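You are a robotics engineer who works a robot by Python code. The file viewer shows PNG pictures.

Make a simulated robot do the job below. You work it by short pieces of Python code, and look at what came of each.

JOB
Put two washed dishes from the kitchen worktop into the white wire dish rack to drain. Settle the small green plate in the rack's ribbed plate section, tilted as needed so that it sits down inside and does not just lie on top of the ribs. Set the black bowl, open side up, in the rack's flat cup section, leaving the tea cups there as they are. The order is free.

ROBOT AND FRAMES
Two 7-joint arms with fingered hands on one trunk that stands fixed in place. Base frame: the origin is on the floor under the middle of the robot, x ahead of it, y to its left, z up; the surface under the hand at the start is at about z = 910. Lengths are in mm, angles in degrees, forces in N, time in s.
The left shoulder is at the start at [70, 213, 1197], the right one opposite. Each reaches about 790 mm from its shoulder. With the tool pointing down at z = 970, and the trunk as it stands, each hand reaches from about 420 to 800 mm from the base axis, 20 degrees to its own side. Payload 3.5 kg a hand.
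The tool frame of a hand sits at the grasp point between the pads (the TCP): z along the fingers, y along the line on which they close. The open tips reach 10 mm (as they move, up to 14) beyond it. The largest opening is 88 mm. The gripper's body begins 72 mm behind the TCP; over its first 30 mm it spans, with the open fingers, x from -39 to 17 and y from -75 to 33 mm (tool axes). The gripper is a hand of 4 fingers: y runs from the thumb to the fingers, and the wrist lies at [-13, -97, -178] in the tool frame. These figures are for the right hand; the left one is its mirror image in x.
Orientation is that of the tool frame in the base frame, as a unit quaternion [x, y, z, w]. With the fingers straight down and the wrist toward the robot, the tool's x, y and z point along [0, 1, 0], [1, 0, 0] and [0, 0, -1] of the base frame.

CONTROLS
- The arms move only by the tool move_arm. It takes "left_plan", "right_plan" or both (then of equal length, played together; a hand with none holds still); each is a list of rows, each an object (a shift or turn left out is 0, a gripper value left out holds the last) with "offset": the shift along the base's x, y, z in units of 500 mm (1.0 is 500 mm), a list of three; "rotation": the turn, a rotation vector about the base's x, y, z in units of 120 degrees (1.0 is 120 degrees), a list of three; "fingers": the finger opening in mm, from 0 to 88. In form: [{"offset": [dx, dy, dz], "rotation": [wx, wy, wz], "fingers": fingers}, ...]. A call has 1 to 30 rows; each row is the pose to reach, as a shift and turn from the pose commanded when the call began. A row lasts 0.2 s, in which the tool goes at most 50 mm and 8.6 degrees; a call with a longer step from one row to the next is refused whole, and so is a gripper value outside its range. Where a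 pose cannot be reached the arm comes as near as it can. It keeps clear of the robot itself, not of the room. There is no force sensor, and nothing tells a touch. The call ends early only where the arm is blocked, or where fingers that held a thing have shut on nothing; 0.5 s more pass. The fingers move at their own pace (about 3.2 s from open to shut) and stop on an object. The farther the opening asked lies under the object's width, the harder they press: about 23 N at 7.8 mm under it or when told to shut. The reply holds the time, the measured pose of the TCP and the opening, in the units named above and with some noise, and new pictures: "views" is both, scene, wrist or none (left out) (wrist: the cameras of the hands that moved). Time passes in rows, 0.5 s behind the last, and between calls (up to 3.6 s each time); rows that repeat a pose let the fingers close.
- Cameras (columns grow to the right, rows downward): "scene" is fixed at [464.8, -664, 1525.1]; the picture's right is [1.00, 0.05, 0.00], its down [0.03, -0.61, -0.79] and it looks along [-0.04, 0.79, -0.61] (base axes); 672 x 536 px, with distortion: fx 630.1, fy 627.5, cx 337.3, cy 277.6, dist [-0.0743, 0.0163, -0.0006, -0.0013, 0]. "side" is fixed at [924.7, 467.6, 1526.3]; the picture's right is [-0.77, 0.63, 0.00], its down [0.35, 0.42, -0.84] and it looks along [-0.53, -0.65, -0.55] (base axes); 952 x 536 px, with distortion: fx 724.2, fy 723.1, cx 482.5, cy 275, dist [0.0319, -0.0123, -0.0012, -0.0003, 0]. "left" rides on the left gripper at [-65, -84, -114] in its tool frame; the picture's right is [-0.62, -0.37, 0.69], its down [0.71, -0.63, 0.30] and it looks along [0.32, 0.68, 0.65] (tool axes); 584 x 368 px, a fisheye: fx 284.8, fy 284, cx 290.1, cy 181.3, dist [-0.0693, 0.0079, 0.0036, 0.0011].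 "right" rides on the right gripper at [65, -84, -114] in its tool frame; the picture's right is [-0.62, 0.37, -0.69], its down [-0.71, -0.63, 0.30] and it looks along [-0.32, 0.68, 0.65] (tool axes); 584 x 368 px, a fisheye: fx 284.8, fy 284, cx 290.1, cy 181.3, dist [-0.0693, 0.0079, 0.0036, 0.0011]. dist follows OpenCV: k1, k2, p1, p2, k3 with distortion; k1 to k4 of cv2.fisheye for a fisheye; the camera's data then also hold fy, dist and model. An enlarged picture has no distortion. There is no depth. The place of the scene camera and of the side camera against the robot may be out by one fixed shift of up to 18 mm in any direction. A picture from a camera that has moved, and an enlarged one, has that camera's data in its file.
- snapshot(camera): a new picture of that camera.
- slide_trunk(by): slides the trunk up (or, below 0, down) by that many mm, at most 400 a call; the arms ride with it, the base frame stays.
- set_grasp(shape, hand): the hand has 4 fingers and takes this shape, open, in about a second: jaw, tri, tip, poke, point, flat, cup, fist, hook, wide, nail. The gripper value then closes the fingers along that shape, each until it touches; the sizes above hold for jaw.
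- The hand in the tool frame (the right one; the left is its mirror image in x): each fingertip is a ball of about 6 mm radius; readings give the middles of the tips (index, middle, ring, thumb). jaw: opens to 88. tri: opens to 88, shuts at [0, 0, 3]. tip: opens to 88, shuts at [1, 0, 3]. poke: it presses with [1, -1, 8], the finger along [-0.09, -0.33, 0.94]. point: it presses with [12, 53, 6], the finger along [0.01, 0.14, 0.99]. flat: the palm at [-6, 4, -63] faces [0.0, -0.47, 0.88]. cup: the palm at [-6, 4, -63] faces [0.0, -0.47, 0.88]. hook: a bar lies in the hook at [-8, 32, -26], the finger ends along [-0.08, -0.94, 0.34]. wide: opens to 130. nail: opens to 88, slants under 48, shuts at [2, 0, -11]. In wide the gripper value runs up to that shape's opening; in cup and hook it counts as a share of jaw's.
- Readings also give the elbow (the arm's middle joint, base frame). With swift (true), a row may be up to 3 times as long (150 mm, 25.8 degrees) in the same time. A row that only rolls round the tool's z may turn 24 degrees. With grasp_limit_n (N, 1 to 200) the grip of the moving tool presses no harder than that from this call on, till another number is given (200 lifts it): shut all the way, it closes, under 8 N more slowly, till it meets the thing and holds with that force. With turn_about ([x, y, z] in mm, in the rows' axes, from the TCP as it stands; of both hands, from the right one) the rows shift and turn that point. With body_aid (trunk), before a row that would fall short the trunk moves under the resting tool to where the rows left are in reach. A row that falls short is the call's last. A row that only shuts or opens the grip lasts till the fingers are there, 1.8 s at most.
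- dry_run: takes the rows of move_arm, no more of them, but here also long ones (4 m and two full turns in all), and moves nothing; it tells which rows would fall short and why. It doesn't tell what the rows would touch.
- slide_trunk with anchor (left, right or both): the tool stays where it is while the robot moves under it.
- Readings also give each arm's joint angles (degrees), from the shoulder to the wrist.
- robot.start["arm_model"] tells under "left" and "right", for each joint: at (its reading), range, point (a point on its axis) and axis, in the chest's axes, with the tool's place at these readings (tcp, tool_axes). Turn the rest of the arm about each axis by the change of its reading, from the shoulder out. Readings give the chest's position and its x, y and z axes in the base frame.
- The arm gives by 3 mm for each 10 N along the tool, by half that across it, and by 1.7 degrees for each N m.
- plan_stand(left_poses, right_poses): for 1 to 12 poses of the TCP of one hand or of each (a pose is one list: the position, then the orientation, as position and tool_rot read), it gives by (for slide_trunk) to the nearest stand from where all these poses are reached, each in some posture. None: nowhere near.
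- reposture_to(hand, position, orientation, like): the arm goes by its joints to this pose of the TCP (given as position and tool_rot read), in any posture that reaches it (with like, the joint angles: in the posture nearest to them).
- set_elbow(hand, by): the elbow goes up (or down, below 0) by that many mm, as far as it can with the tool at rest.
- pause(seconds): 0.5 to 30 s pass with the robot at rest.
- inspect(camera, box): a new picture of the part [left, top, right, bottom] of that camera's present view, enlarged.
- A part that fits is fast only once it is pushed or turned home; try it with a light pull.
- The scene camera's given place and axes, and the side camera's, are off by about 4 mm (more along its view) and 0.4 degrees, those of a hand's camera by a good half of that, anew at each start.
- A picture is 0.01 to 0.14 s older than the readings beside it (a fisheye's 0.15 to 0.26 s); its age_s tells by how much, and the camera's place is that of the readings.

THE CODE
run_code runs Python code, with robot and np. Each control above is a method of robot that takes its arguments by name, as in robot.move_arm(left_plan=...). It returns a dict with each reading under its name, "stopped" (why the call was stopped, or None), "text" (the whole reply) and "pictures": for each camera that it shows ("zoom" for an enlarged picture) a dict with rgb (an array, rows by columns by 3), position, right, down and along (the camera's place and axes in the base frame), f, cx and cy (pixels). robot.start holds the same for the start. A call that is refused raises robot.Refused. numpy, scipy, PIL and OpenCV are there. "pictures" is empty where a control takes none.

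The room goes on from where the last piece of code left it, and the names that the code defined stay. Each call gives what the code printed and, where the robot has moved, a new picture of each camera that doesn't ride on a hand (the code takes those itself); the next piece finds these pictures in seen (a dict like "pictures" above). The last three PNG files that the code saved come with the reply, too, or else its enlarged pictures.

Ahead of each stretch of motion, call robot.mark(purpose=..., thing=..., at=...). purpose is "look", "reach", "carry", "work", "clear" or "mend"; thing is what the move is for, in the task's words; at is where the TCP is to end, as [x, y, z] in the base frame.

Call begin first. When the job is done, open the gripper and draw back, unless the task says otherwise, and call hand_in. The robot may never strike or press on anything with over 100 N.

Request:
begin()

```text
The code runs in /workdir/runs/start0.
clock: 0.0
left_position: [517.8, 235.3, 1178.4]
left_tool_rot: [0.706, 0.708, -0.001, -0.001]
left_finger_gap: 87.8
left_shape: jaw
left_fingertips: [[-5.2, 48.9, 1.5], [9.0, 50.1, 3.5], [23.3, 50.2, 0.2], [-0.3, -49.5, 0.7]]
left_joint angles: [158.7, 35.7, 37.8, 107.1, 52.3, -15.2, -25.2]
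left_elbow: [181.4, 373.2, 1423.5]
right_position: [530.5, -185.5, 1130.9]
right_tool_rot: [0.707, 0.707, 0.0, -0.001]
right_finger_gap: 87.3
right_shape: jaw
right_fingertips: [[4.8, 48.8, 1.6], [-9.3, 50.0, 3.3], [-22.6, 50.4, -0.2], [-0.5, -50.0, 0.7]]
right_joint angles: [150.6, 29.7, 40.2, 109.6, 48.5, -7.8, -16.3]
right_elbow: [219.2, -342.8, 1417.4]
trunk travel left (down, up): [-761.0, 79.0]
chest position: [3.4, -0.1, 1197.9]
chest axes: [[1.0, 0.0004, -0.0028], [-0.0004, 1.0, -0.0002], [0.0028, 0.0002, 1.0]]
at 0 s; pictures: scene, side
```

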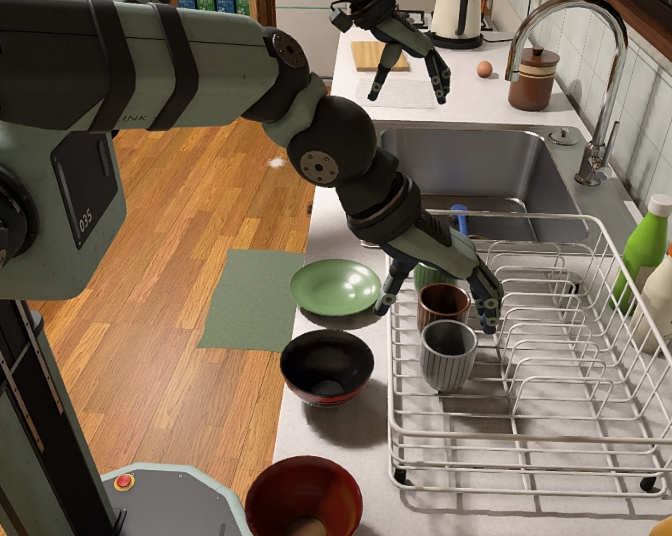

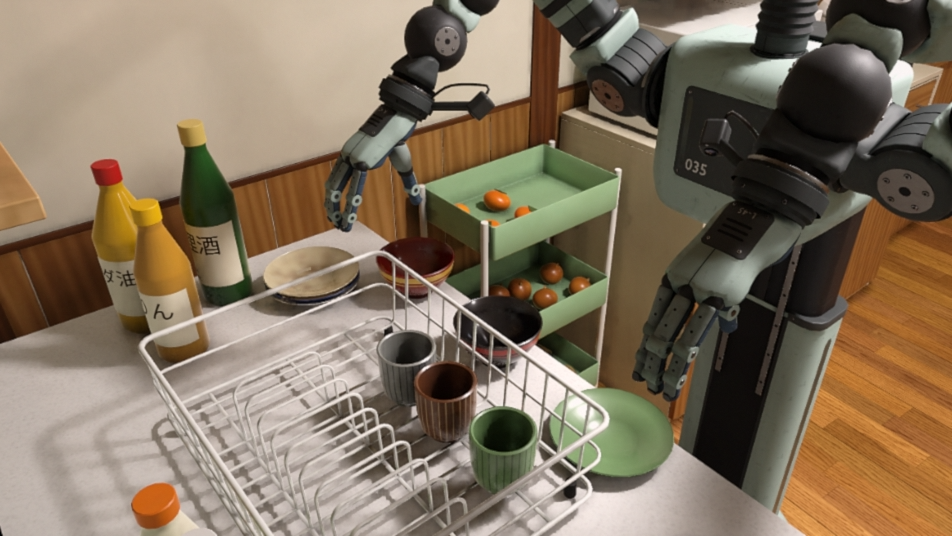

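```python
import numpy as np, cv2, json
from PIL import Image
print(robot.start.keys())
print(robot.start['arm_model'])
for k,v in robot.start['pictures'].items():
    print(k,{a:b for a,b in v.items() if a!='rgb'})
def save(p,name,scale=1):
    im=Image.fromarray(np.asarray(p['rgb']).astype(np.uint8))
    if scale!=1: im=im.resize((int(im.width*scale),int(im.height*scale)),Image.LANCZOS)
    im.save(name)
Z={}
r=robot.inspect(camera='scene',box=[270,190,672,520]); Z['s1']=r['pictures']['zoom']; print({a:b for a,b in Z['s1'].items() if a!='rgb'}, Z['s1']['rgb'].shape)
r=robot.inspect(camera='side',box=[120,220,700,536]); Z['d1']=r['pictures']['zoom']; print({a:b for a,b in Z['d1'].items() if a!='rgb'}, Z['d1']['rgb'].shape)
r=robot.snapshot(camera='right'); print(r['pictures'].keys()); Z['r0']=list(r['pictures'].values())[0]
save(Z['s1'],'s1.png');save(Z['d1'],'d1.png');save(Z['r0'],'r0.png',2)
```

```text
dict_keys(['stopped', 'text', 'clock', 'left_position', 'left_tool_rot', 'left_finger_gap', 'left_shape', 'left_fingertips', 'left_joint angles', 'left_elbow', 'right_position', 'right_tool_rot', 'right_finger_gap', 'right_shape', 'right_fingertips', 'right_joint angles', 'right_elbow', 'trunk travel left (down, up)', 'chest position', 'chest axes', 'pictures', 'arm_model'])
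{'left': {'at': [158.67, 35.69, 37.79, 107.14, 52.32, -15.24, -25.18], 'range': [[-66.0, 170.0], [-23.0, 147.0], [-147.0, 147.0], [2.0, 144.0], [-84.0, 84.0], [-115.0, 115.0], [-172.0, 172.0]], 'point': [[66.6, 145.2, 0.4], [66.6, 212.7, 0.4], [92.6, 264.3, 67.5], [178.2, 370.4, 225.3], [357.9, 238.8, 207.3], [413.9, 246.9, 162.2], [447.2, 246.9, 118.4]], 'axis': [[0.0, -1.0, -0.0002], [-0.9325, -0.0001, 0.3611], [-0.2933, -0.5832, -0.7575], [0.4049, 0.642, -0.651], [0.5355, 0.4107, 0.738], [0.3391, -0.9048, 0.2575], [-0.6055, -0.0005, 0.7958]], 'slides': [False, False, False, False, False, False, False], 'tcp': [511.6, 234.4, -15.2], 'tool_axes': [[-0.0006, 1.0, 0.0002], [1.0, 0.0006, 0.0047], [0.0047, 0.0002, -1.0]]}, 'right': {'at': [150.65, 29.65, 40.21, 109.61, 48.54, -7.75, -16.3], 'range': [[-66.0, 170.0], [-23.0, 147.0], [-147.0, 147.0], [2.0, 144.0], [-84.0, 84.0], [-115.0, 115.0], [-172.0, 172.0]], 'point': [[66.6, -145.6, 0.3], [66.6, -213.1, 0.3], [104.1, -256.9, 67.5], [215.5, -342.9, 221.5], [375.2, -197.0, 165.3], [426.0, -199.7, 113.9], [459.3, -199.7, 70.1]], 'axis': [[0.0, -1.0, -0.0002], [0.873, 0.0001, -0.4877], [0.4238, -0.4949, 0.7586], [-0.3793, 0.6636, 0.6448], [-0.6753, 0.2779, -0.6832], [-0.2229, -0.9599, -0.1701], [0.6055, 0.0004, -0.7958]], 'slides': [False, False, False, False, False, False, False], 'tcp': [523.7, -187.1, -63.5], 'tool_axes': [[-0.0005, 1.0, 0.0002], [1.0, 0.0005, 0.0047], [0.0047, 0.0002, -1.0]]}}
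scene {'position': array([ 464.8, -664. , 1525.1]), 'right': array([0.9989, 0.0479, 0.    ]), 'down': array([ 0.0292, -0.6083, -0.7932]), 'along': array([-0.038 ,  0.7923, -0.609 ]), 'f': 630.1, 'cx': 337.3, 'cy': 277.6, 'fy': 627.5, 'dist': array([-0.0743,  0.0163, -0.0006, -0.0013,  0.    ]), 'model': 'radial', 'age_s': 0.045}
right {'position': array([ 447.2, -121.7, 1243.9]), 'right': array([ 0.3717, -0.6199,  0.691 ]), 'down': array([-0.6297, -0.7152, -0.303 ]), 'along': array([ 0.6821, -0.3225, -0.6563]), 'f': 284.8, 'cx': 290.1, 'cy': 181.3, 'fy': 284.0, 'dist': array([-0.0693,  0.0079,  0.0036,  0.0011]), 'model': 'fisheye', 'age_s': 0.17}
left {'position': array([ 435.3,  169.7, 1294. ]), 'right': array([-0.3675, -0.6192, -0.694 ]), 'down': array([-0.6308,  0.7143, -0.3032]), 'along': array([ 0.6834,  0.3264, -0.653 ]), 'f': 284.8, 'cx': 290.1, 'cy': 181.3, 'fy': 284.0, 'dist': array([-0.0693,  0.0079,  0.0036,  0.0011]), 'model': 'fisheye', 'age_s': 0.184}
side {'position': array([ 924.7,  467.6, 1526.3]), 'right': array([-0.7731,  0.6343,  0.    ]), 'down': array([ 0.346 ,  0.4217, -0.8381]), 'along': array([-0.5316, -0.6479, -0.5455]), 'f': 724.2, 'cx': 482.5, 'cy': 275.0, 'fy': 723.1, 'dist': array([ 0.0319, -0.0123, -0.0012, -0.0003,  0.    ]), 'model': 'radial', 'age_s': 0.085}
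{'position': array([ 464.8, -664. , 1525.1]), 'right': array([0.9989, 0.0479, 0.    ]), 'down': array([ 0.0292, -0.6083, -0.7932]), 'along': array([-0.038 ,  0.7923, -0.609 ]), 'f': 991.0, 'cx': 116.9, 'cy': 141.3, 'age_s': 0.045} (538, 672, 3)
{'position': array([ 924.7,  467.6, 1526.3]), 'right': array([-0.7731,  0.6343,  0.    ]), 'down': array([ 0.346 ,  0.4217, -0.8381]), 'along': array([-0.5316, -0.6479, -0.5455]), 'f': 1195.8, 'cx': 593.9, 'cy': 98.5, 'age_s': 0.085} (537, 952, 3)
dict_keys(['right'])
at 0 s; pictures: s1.png, d1.png, r0.png
```

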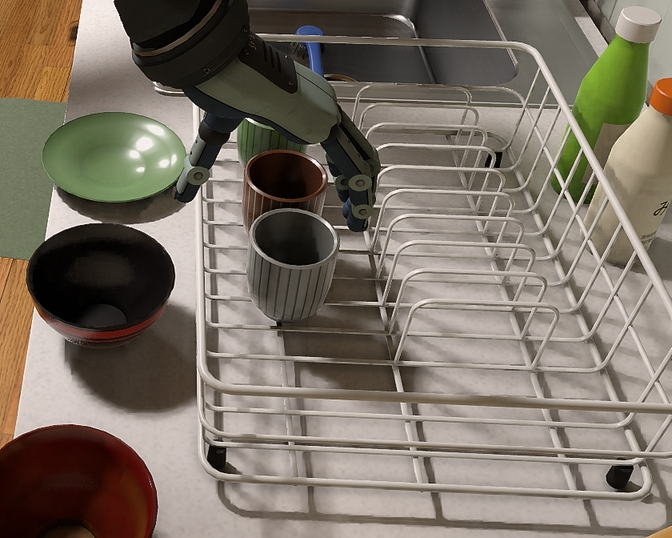

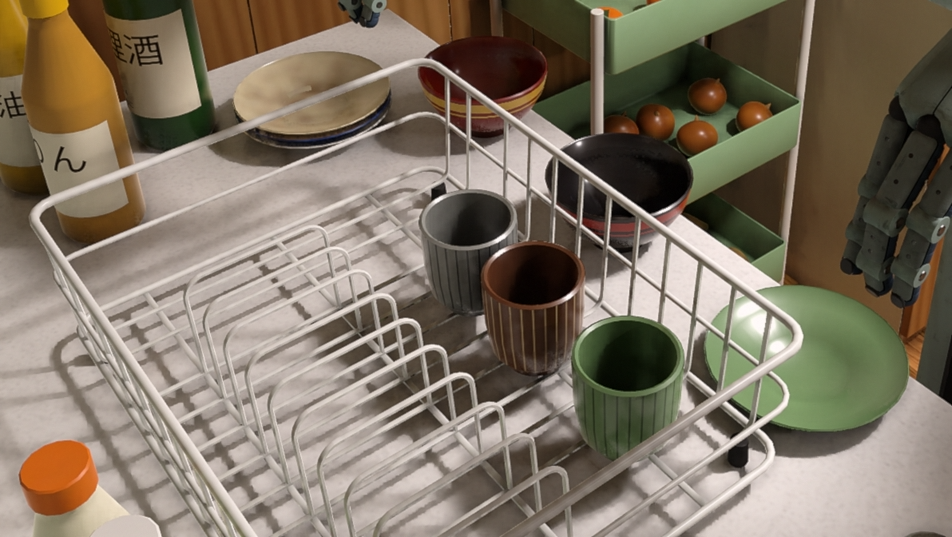

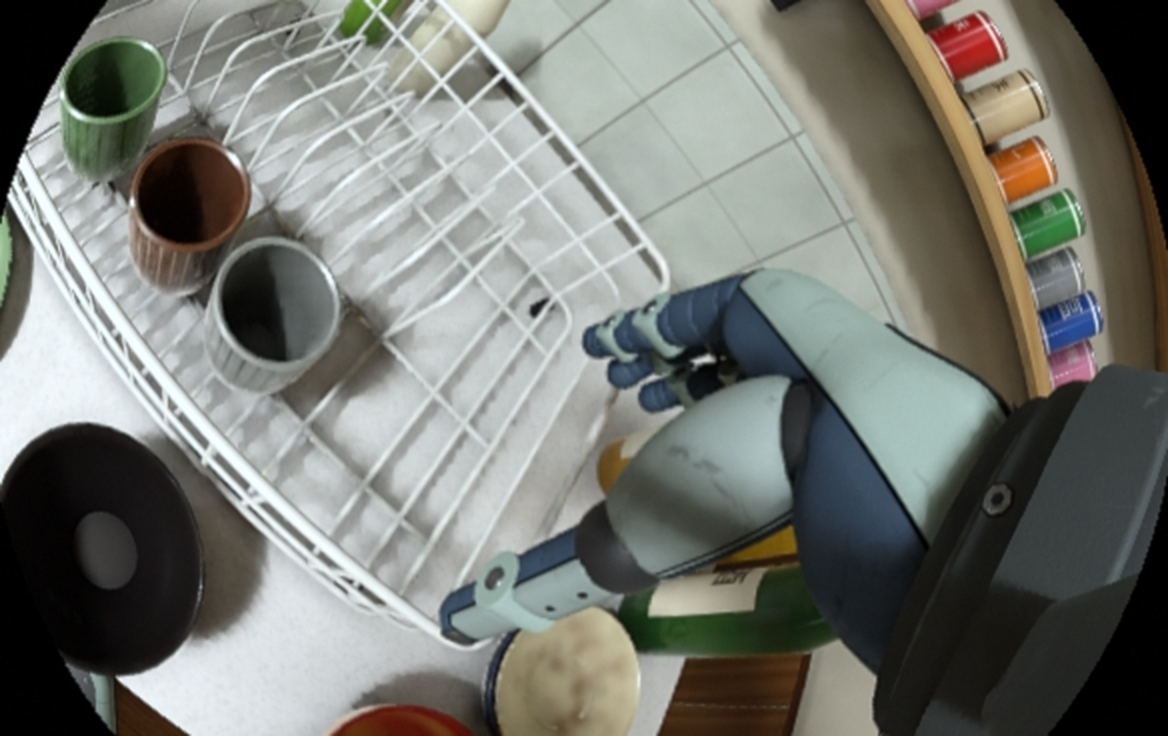

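```python
def snap(c): return robot.snapshot(camera=c)['pictures'][c]
def zoom(c,box): return robot.inspect(camera=c,box=box)['pictures']['zoom']
Z['l0']=snap('left'); save(Z['l0'],'l0.png',2)
Z['s2']=zoom('scene',[270,240,400,344]); save(Z['s2'],'s2.png',1.5)
Z['d2']=zoom('side',[520,375,700,490]); save(Z['d2'],'d2.png',1.3)
for k in ['s2','d2']: print({a:b for a,b in Z[k].items() if a!='rgb'},Z[k]['rgb'].shape)
```

```text
{'position': array([ 464.8, -664. , 1525.1]), 'right': array([0.9989, 0.0479, 0.    ]), 'down': array([ 0.0292, -0.6083, -0.7932]), 'along': array([-0.038 ,  0.7923, -0.609 ]), 'f': 3237.4, 'cx': 347.3, 'cy': 194.1, 'age_s': 0.045} (538, 672, 3)
{'position': array([ 924.7,  467.6, 1526.3]), 'right': array([-0.7731,  0.6343,  0.    ]), 'down': array([ 0.346 ,  0.4217, -0.8381]), 'along': array([-0.5316, -0.6479, -0.5455]), 'f': 3378.7, 'cx': -117.5, 'cy': -466.4, 'age_s': 0.085} (537, 952, 3)
at 0 s; pictures: l0.png, s2.png, d2.png
```

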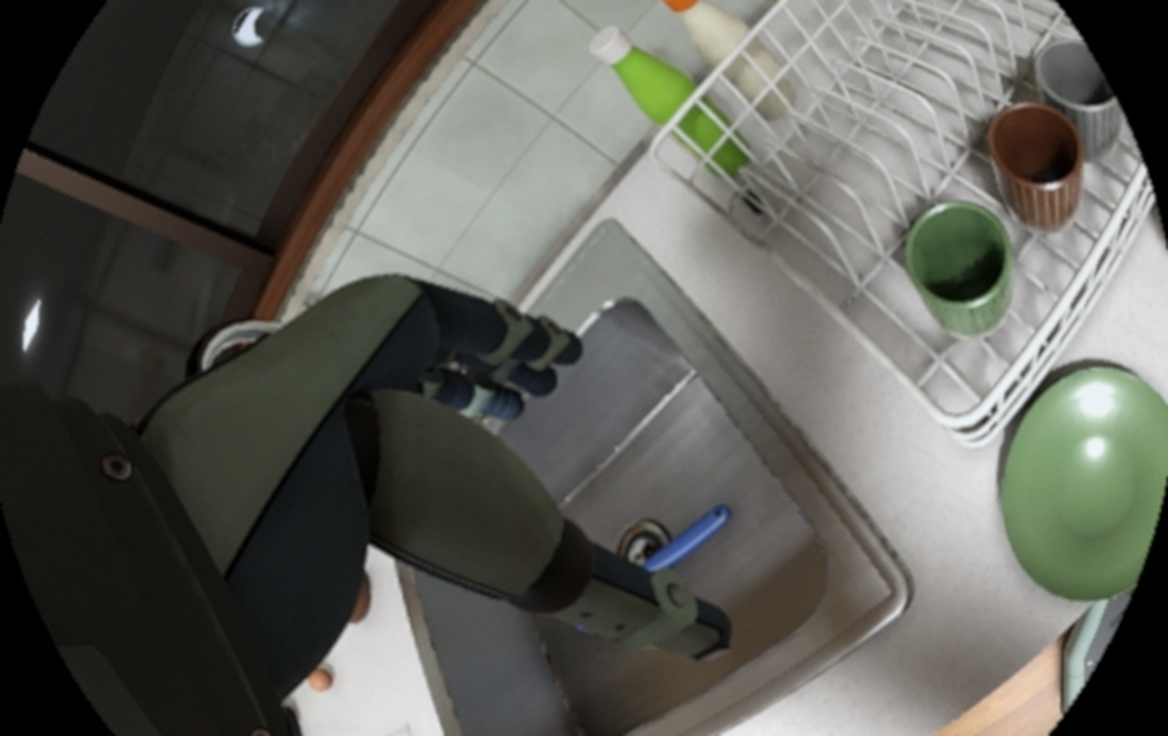

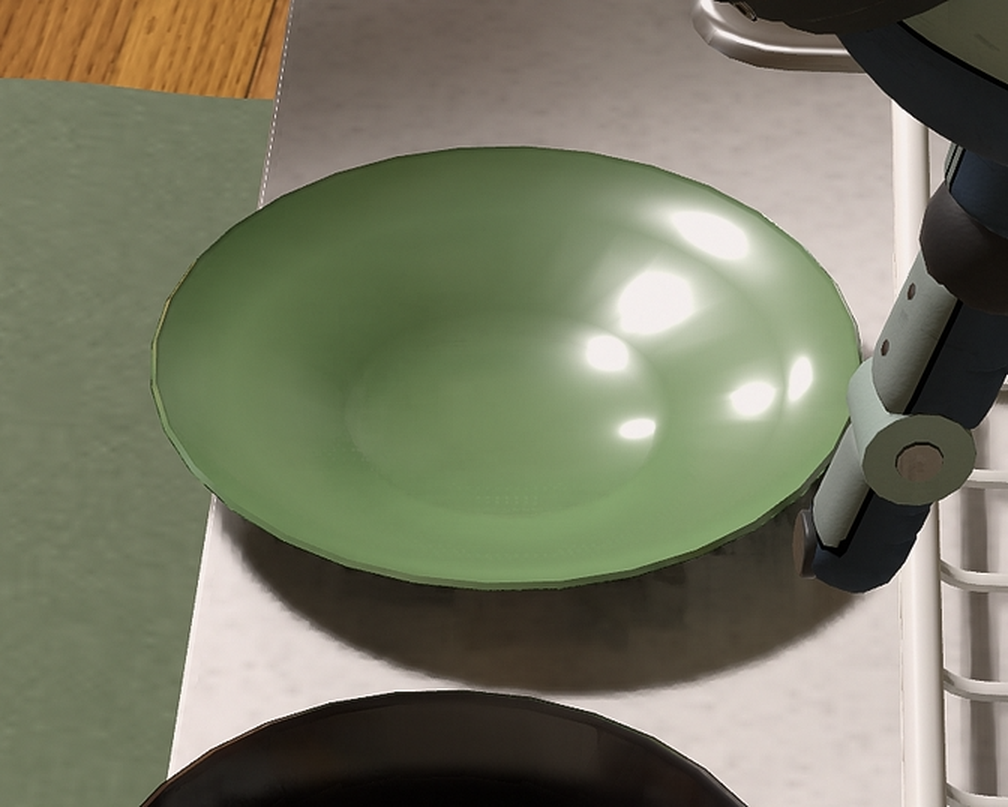

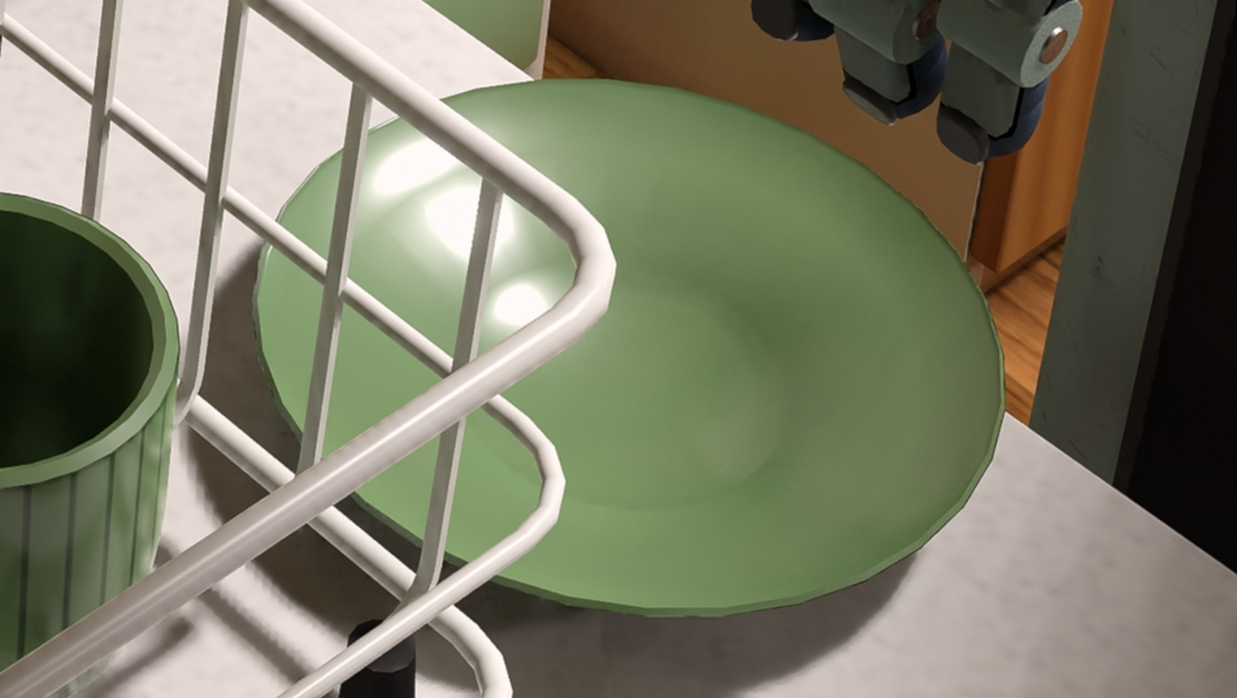

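```python
from scipy.optimize import least_squares
from scipy.spatial.transform import Rotation as Rot
def axes(p):
    M=np.array([p['right'],p['down'],p['along']],float)
    u,_,vt=np.linalg.svd(M); return u@vt
def proj(p,X,shift=None):
    X=np.atleast_2d(np.array(X,float)); pos=np.array(p['position'],float)+(0 if shift is None else np.array(shift))
    c=(X-pos)@axes(p).T
    fx=p['f'];fy=p.get('fy',fx)
    m=p.get('model')
    if m=='fisheye':
        r=np.hypot(c[:,0],c[:,1]); th=np.arctan2(r,c[:,2]); k=p['dist']
        td=th*(1+k[0]*th**2+k[1]*th**4+k[2]*th**6+k[3]*th**8)
        x=c[:,0]/np.maximum(r,1e-9)*td;y=c[:,1]/np.maximum(r,1e-9)*td
    else:
        x=c[:,0]/c[:,2];y=c[:,1]/c[:,2]
        if m=='radial':
            k1,k2,p1,p2,k3=p['dist'];r2=x*x+y*y;s=1+k1*r2+k2*r2*r2+k3*r2**3
            x,y=x*s+2*p1*x*y+p2*(r2+2*x*x), y*s+p1*(r2+2*y*y)+2*p2*x*y
    return np.stack([fx*x+p['cx'],fy*y+p['cy']],1)
def ray(p,uv):
    uv=np.atleast_2d(np.array(uv,float)); fx=p['f'];fy=p.get('fy',fx)
    K=np.array([[fx,0,p['cx']],[0,fy,p['cy']],[0,0,1.]]); m=p.get('model')
    if m=='fisheye':
        x=(uv[:,0]-p['cx'])/fx;y=(uv[:,1]-p['cy'])/fy; td=np.hypot(x,y); th=td.copy();k=p['dist']
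        for _ in range(30): th=td/(1+k[0]*th**2+k[1]*th**4+k[2]*th**6+k[3]*th**8)
        d=np.stack([x/np.maximum(td,1e-9)*np.sin(th),y/np.maximum(td,1e-9)*np.sin(th),np.cos(th)],1)
    else:
        if m=='radial': n=cv2.undistortPoints(uv.reshape(-1,1,2),K,np.array(p['dist'])).reshape(-1,2)
        else: n=np.stack([(uv[:,0]-p['cx'])/fx,(uv[:,1]-p['cy'])/fy],1)
        d=np.c_[n,np.ones(len(n))]
    d=d@axes(p); return d/np.linalg.norm(d,axis=1,keepdims=True)
def onz(p,uv,z,shift=None):
    d=ray(p,uv);o=np.array(p['position'],float)+(0 if shift is None else np.array(shift))
    return o+d*((z-o[2])/d[:,2])[:,None]
def tri(obs):
    A=np.zeros((3,3));b=np.zeros(3);L=[]
    for ob in obs:
        p,uv=ob[:2]
        d=ray(p,uv)[0];o=np.array(p['position'],float)+(ob[2] if len(ob)>2 else 0);P=np.eye(3)-np.outer(d,d);A+=P;b+=P@o;L.append((P,o))
    X=np.linalg.solve(A,b); return X,[round(float(np.linalg.norm(P@(X-o))),1) for P,o in L]
def us(pts,s): return (np.array(pts,float)+0.5)/s-0.5
ps=us([(152,370),(165,305),(195,260),(260,208),(330,175),(420,153),(510,146),(600,153),(690,177),(770,220),(830,282),(860,350),(830,455),(780,508),(700,550),(600,577),(500,583),(400,574),(320,552),(240,509),(190,460),(160,410)],1.5)
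pd=us([(256,300),(280,210),(330,157),(440,99),(520,83),(600,79),(700,95),(800,130),(880,178),(950,245),(990,310),(1004,390),(990,455),(960,505),(900,555),(800,595),(700,608),(600,600),(520,582),(350,492),(290,410)],1.3)
def circ(P):
    A=np.c_[2*P[:,:2],np.ones(len(P))];s=np.linalg.lstsq(A,(P[:,:2]**2).sum(1),rcond=None)[0]
    r=np.sqrt(s[2]+s[0]**2+s[1]**2);return s[:2],r,np.std(np.linalg.norm(P[:,:2]-s[:2],axis=1))
for z in [920,925,930,935,940,945]:
    print(z,circ(onz(Z['s2'],ps,z)),circ(onz(Z['d2'],pd,z)))
Z['s3']=zoom('scene',[265,320,395,424]); save(Z['s3'],'s3.png',1.5)
Z['d3']=zoom('side',[420,280,580,375]); save(Z['d3'],'d3.png',1.3)
```

```text
920 (array([425.06960469, 102.870596  ]), np.float64(71.1106038239566), np.float64(0.32593505613583695)) (array([425.75977056,  93.80844049]), np.float64(69.89175379527313), np.float64(0.5111593808558201))
925 (array([425.3979008 ,  96.53386987]), np.float64(70.52301000620955), np.float64(0.3232418231482601)) (array([429.87440217,  96.89100324]), np.float64(69.31537449628608), np.float64(0.5069439810466639))
930 (array([425.72619691,  90.19714374]), np.float64(69.9354161884619), np.float64(0.32054859016068965)) (array([433.98903378,  99.973566  ]), np.float64(68.73899519730351), np.float64(0.5027285812375254))
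935 (array([426.05449302,  83.86041761]), np.float64(69.3478223707161), np.float64(0.3178553571730782)) (array([438.1036654 , 103.05612875]), np.float64(68.16261589831818), np.float64(0.49851318142837747))
940 (array([426.38278913,  77.52369149]), np.float64(68.76022855296934), np.float64(0.31516212418544576)) (array([442.21829701, 106.1386915 ]), np.float64(67.58623659933336), np.float64(0.49429778161923354))
945 (array([426.71108524,  71.18696536]), np.float64(68.17263473521255), np.float64(0.31246889120127774)) (array([446.33292862, 109.22125426]), np.float64(67.00985730035063), np.float64(0.490082381810086))
at 0 s; pictures: s3.png, d3.png
```

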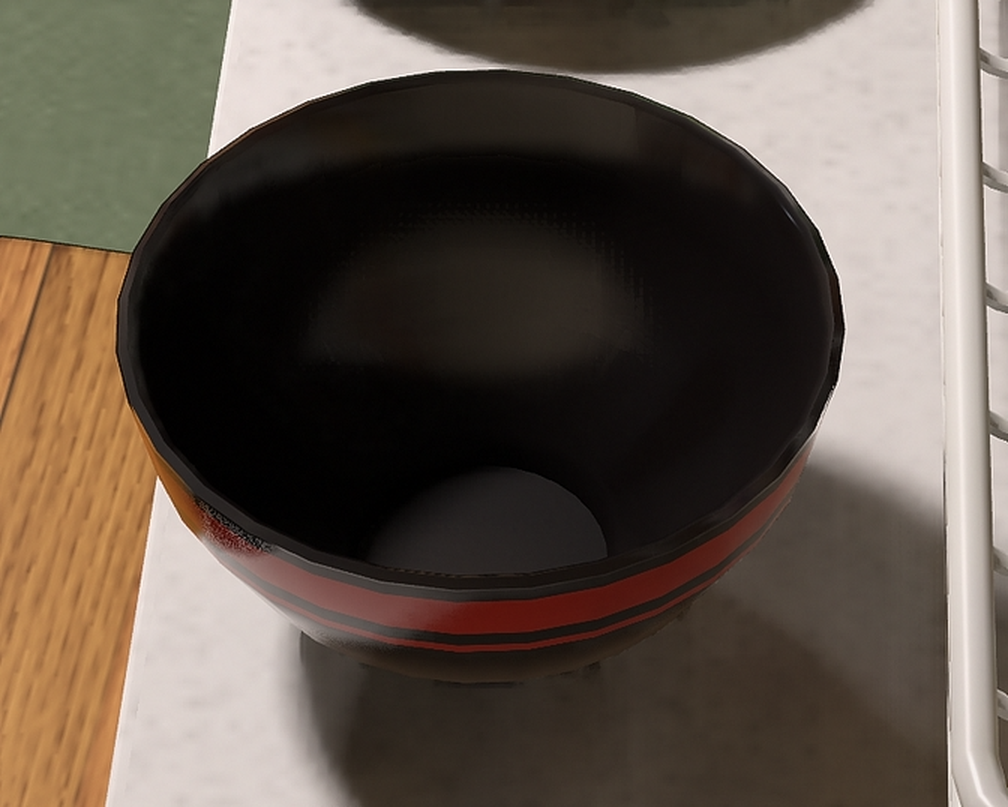

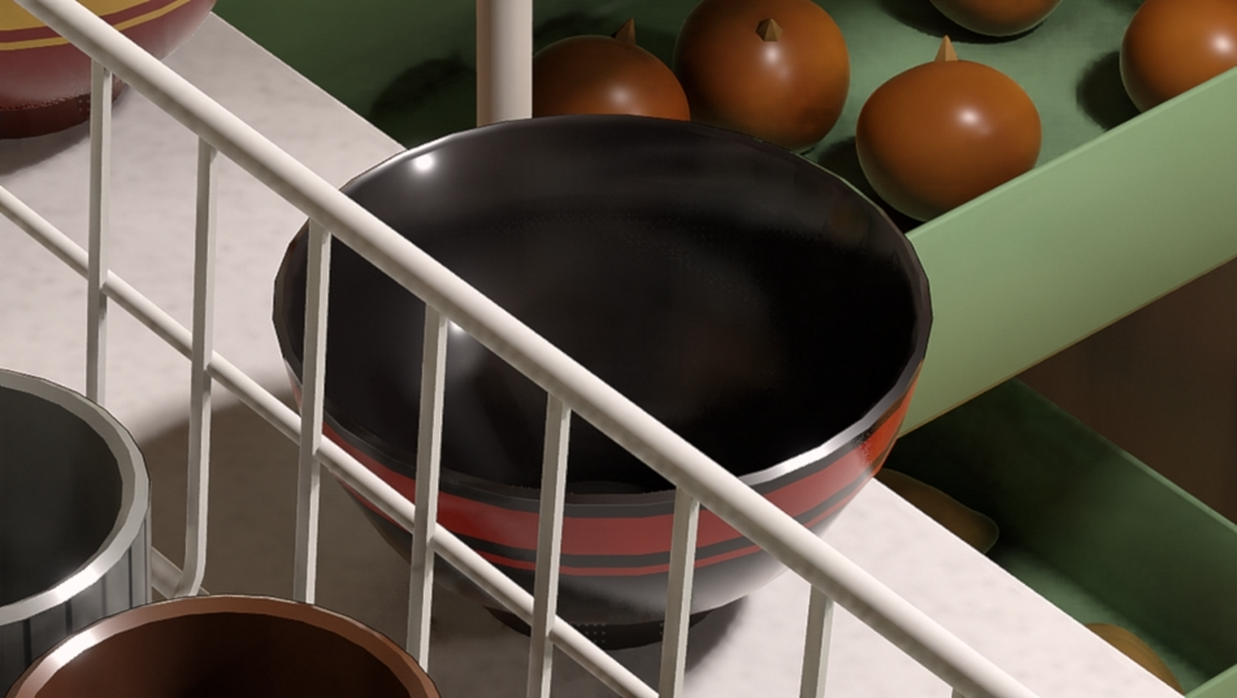

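```python
Z['r1']=zoom('right',[10,0,200,210]); save(Z['r1'],'r1.png',2)
Z['r2']=zoom('right',[0,190,150,350]); save(Z['r2'],'r2.png',2)
Z['l1']=zoom('left',[420,0,584,190]); save(Z['l1'],'l1.png',2)
for k in ['r1','r2','l1']: print({a:b for a,b in Z[k].items() if a!='rgb'},Z[k]['rgb'].shape)
```

```text
{'position': array([ 447.2, -121.7, 1243.9]), 'right': array([ 0.3717, -0.6199,  0.691 ]), 'down': array([-0.6297, -0.7152, -0.303 ]), 'along': array([ 0.6821, -0.3225, -0.6563]), 'f': 251.3, 'cx': 538.8, 'cy': 538.8, 'age_s': 0.17} (584, 584, 3)
{'position': array([ 447.2, -121.7, 1243.9]), 'right': array([ 0.3717, -0.6199,  0.691 ]), 'down': array([-0.6297, -0.7152, -0.303 ]), 'along': array([ 0.6821, -0.3225, -0.6563]), 'f': 276.7, 'cx': 593.3, 'cy': -9.6, 'age_s': 0.17} (584, 584, 3)
{'position': array([ 435.3,  169.7, 1294. ]), 'right': array([-0.3675, -0.6192, -0.694 ]), 'down': array([-0.6308,  0.7143, -0.3032]), 'along': array([ 0.6834,  0.3264, -0.653 ]), 'f': 265.1, 'cx': 15.4, 'cy': 568.3, 'age_s': 0.184} (584, 584, 3)
at 0 s; pictures: r1.png, r2.png, l1.png
```

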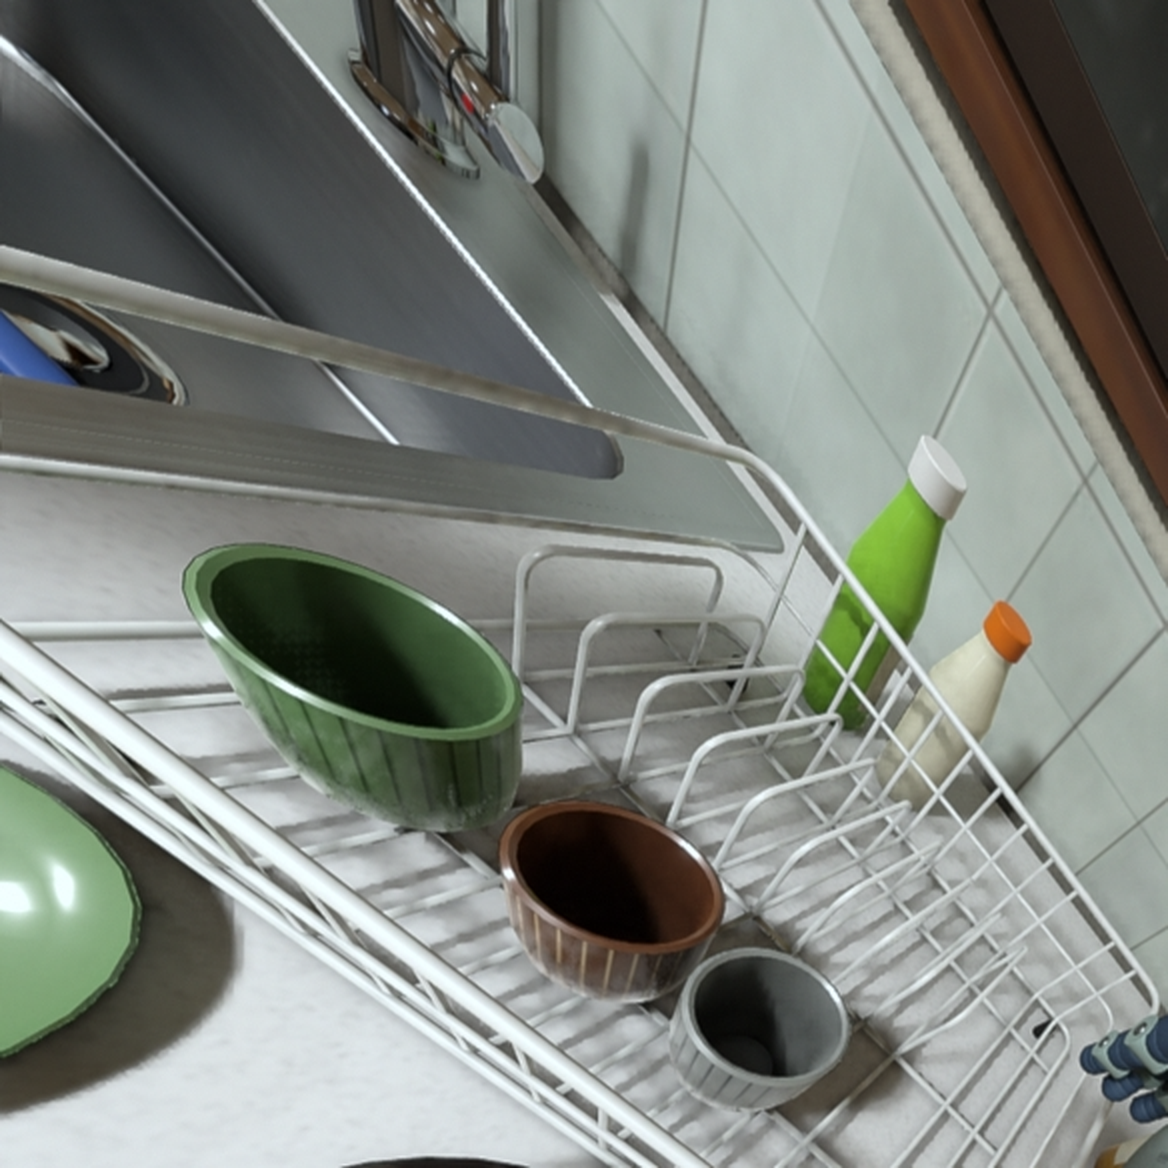

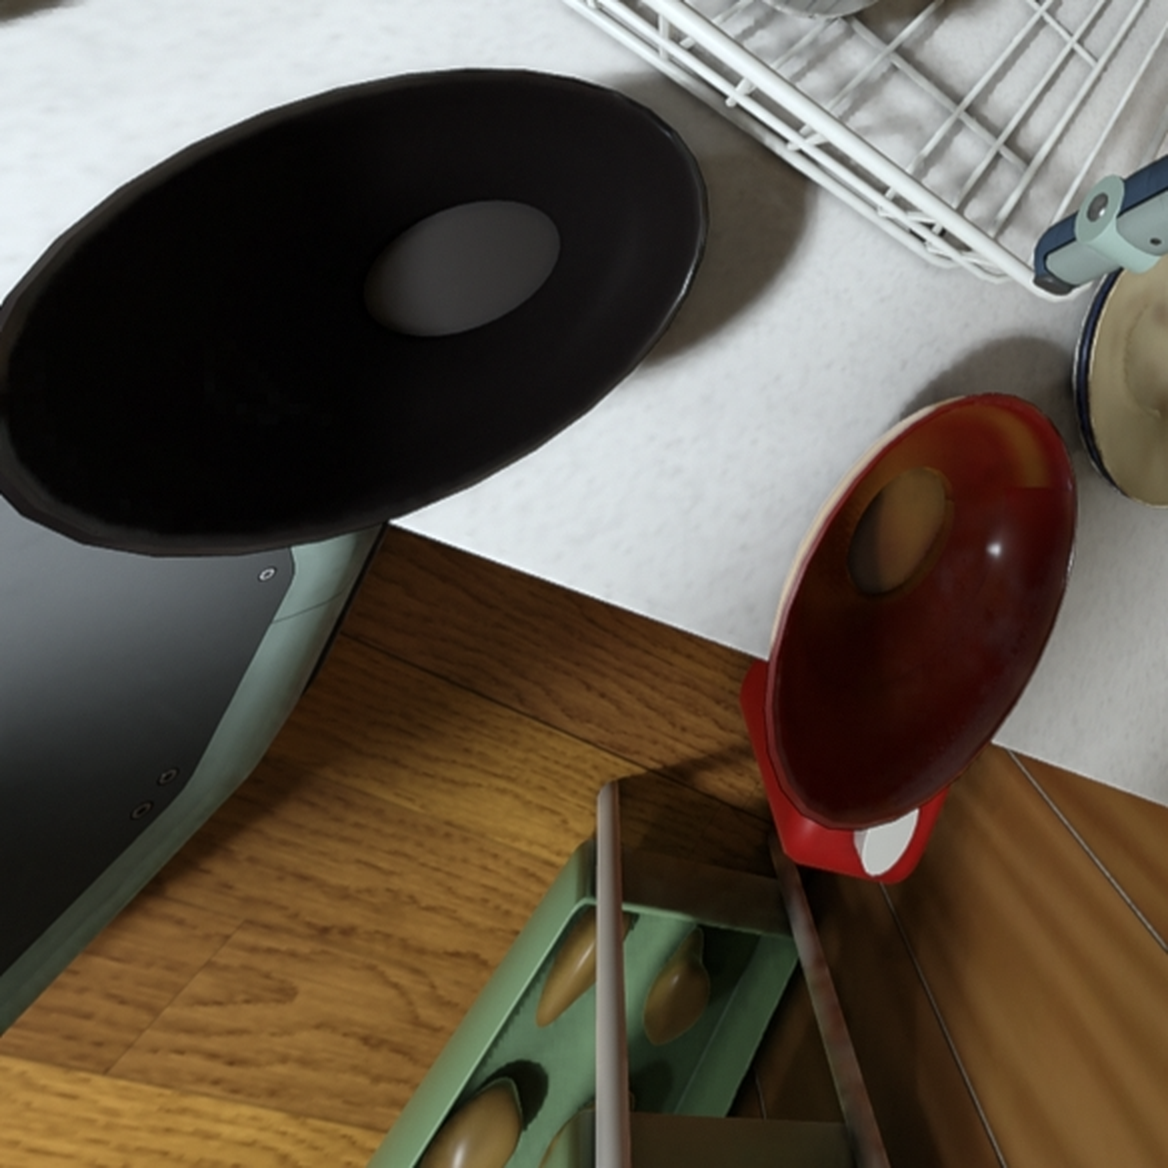

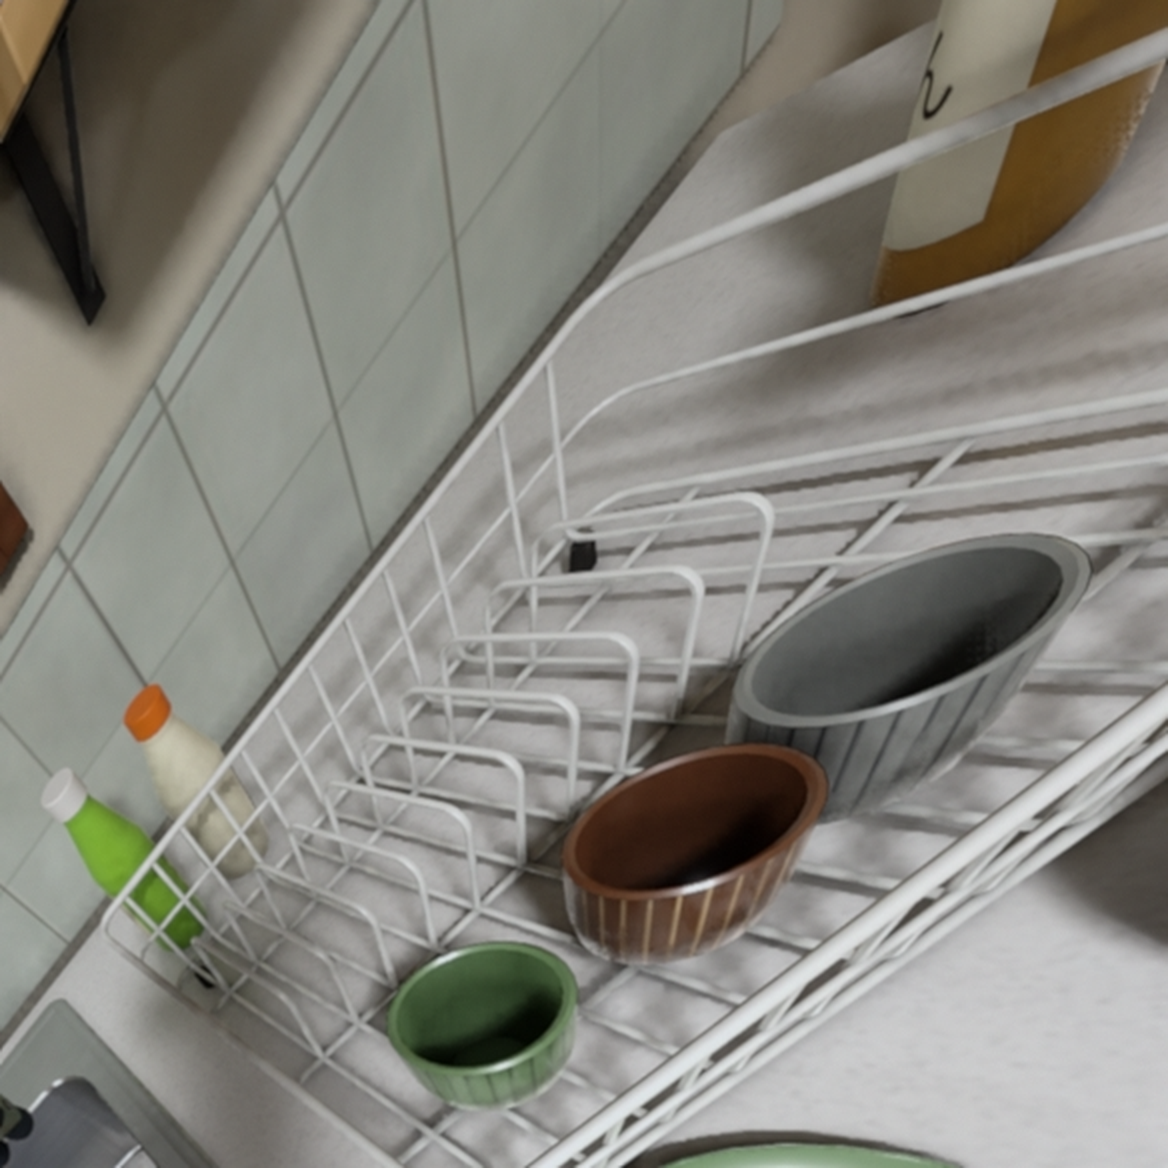

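```python
Z['s4']=zoom('scene',[470,235,672,420]); save(Z['s4'],'s4.png',2)
Z['s5']=zoom('scene',[375,270,600,500]); save(Z['s5'],'s5.png',2)
Z['d4']=zoom('side',[200,325,560,536]); save(Z['d4'],'d4.png',1.5)
```

```text
at 0 s; pictures: s4.png, s5.png, d4.png
```

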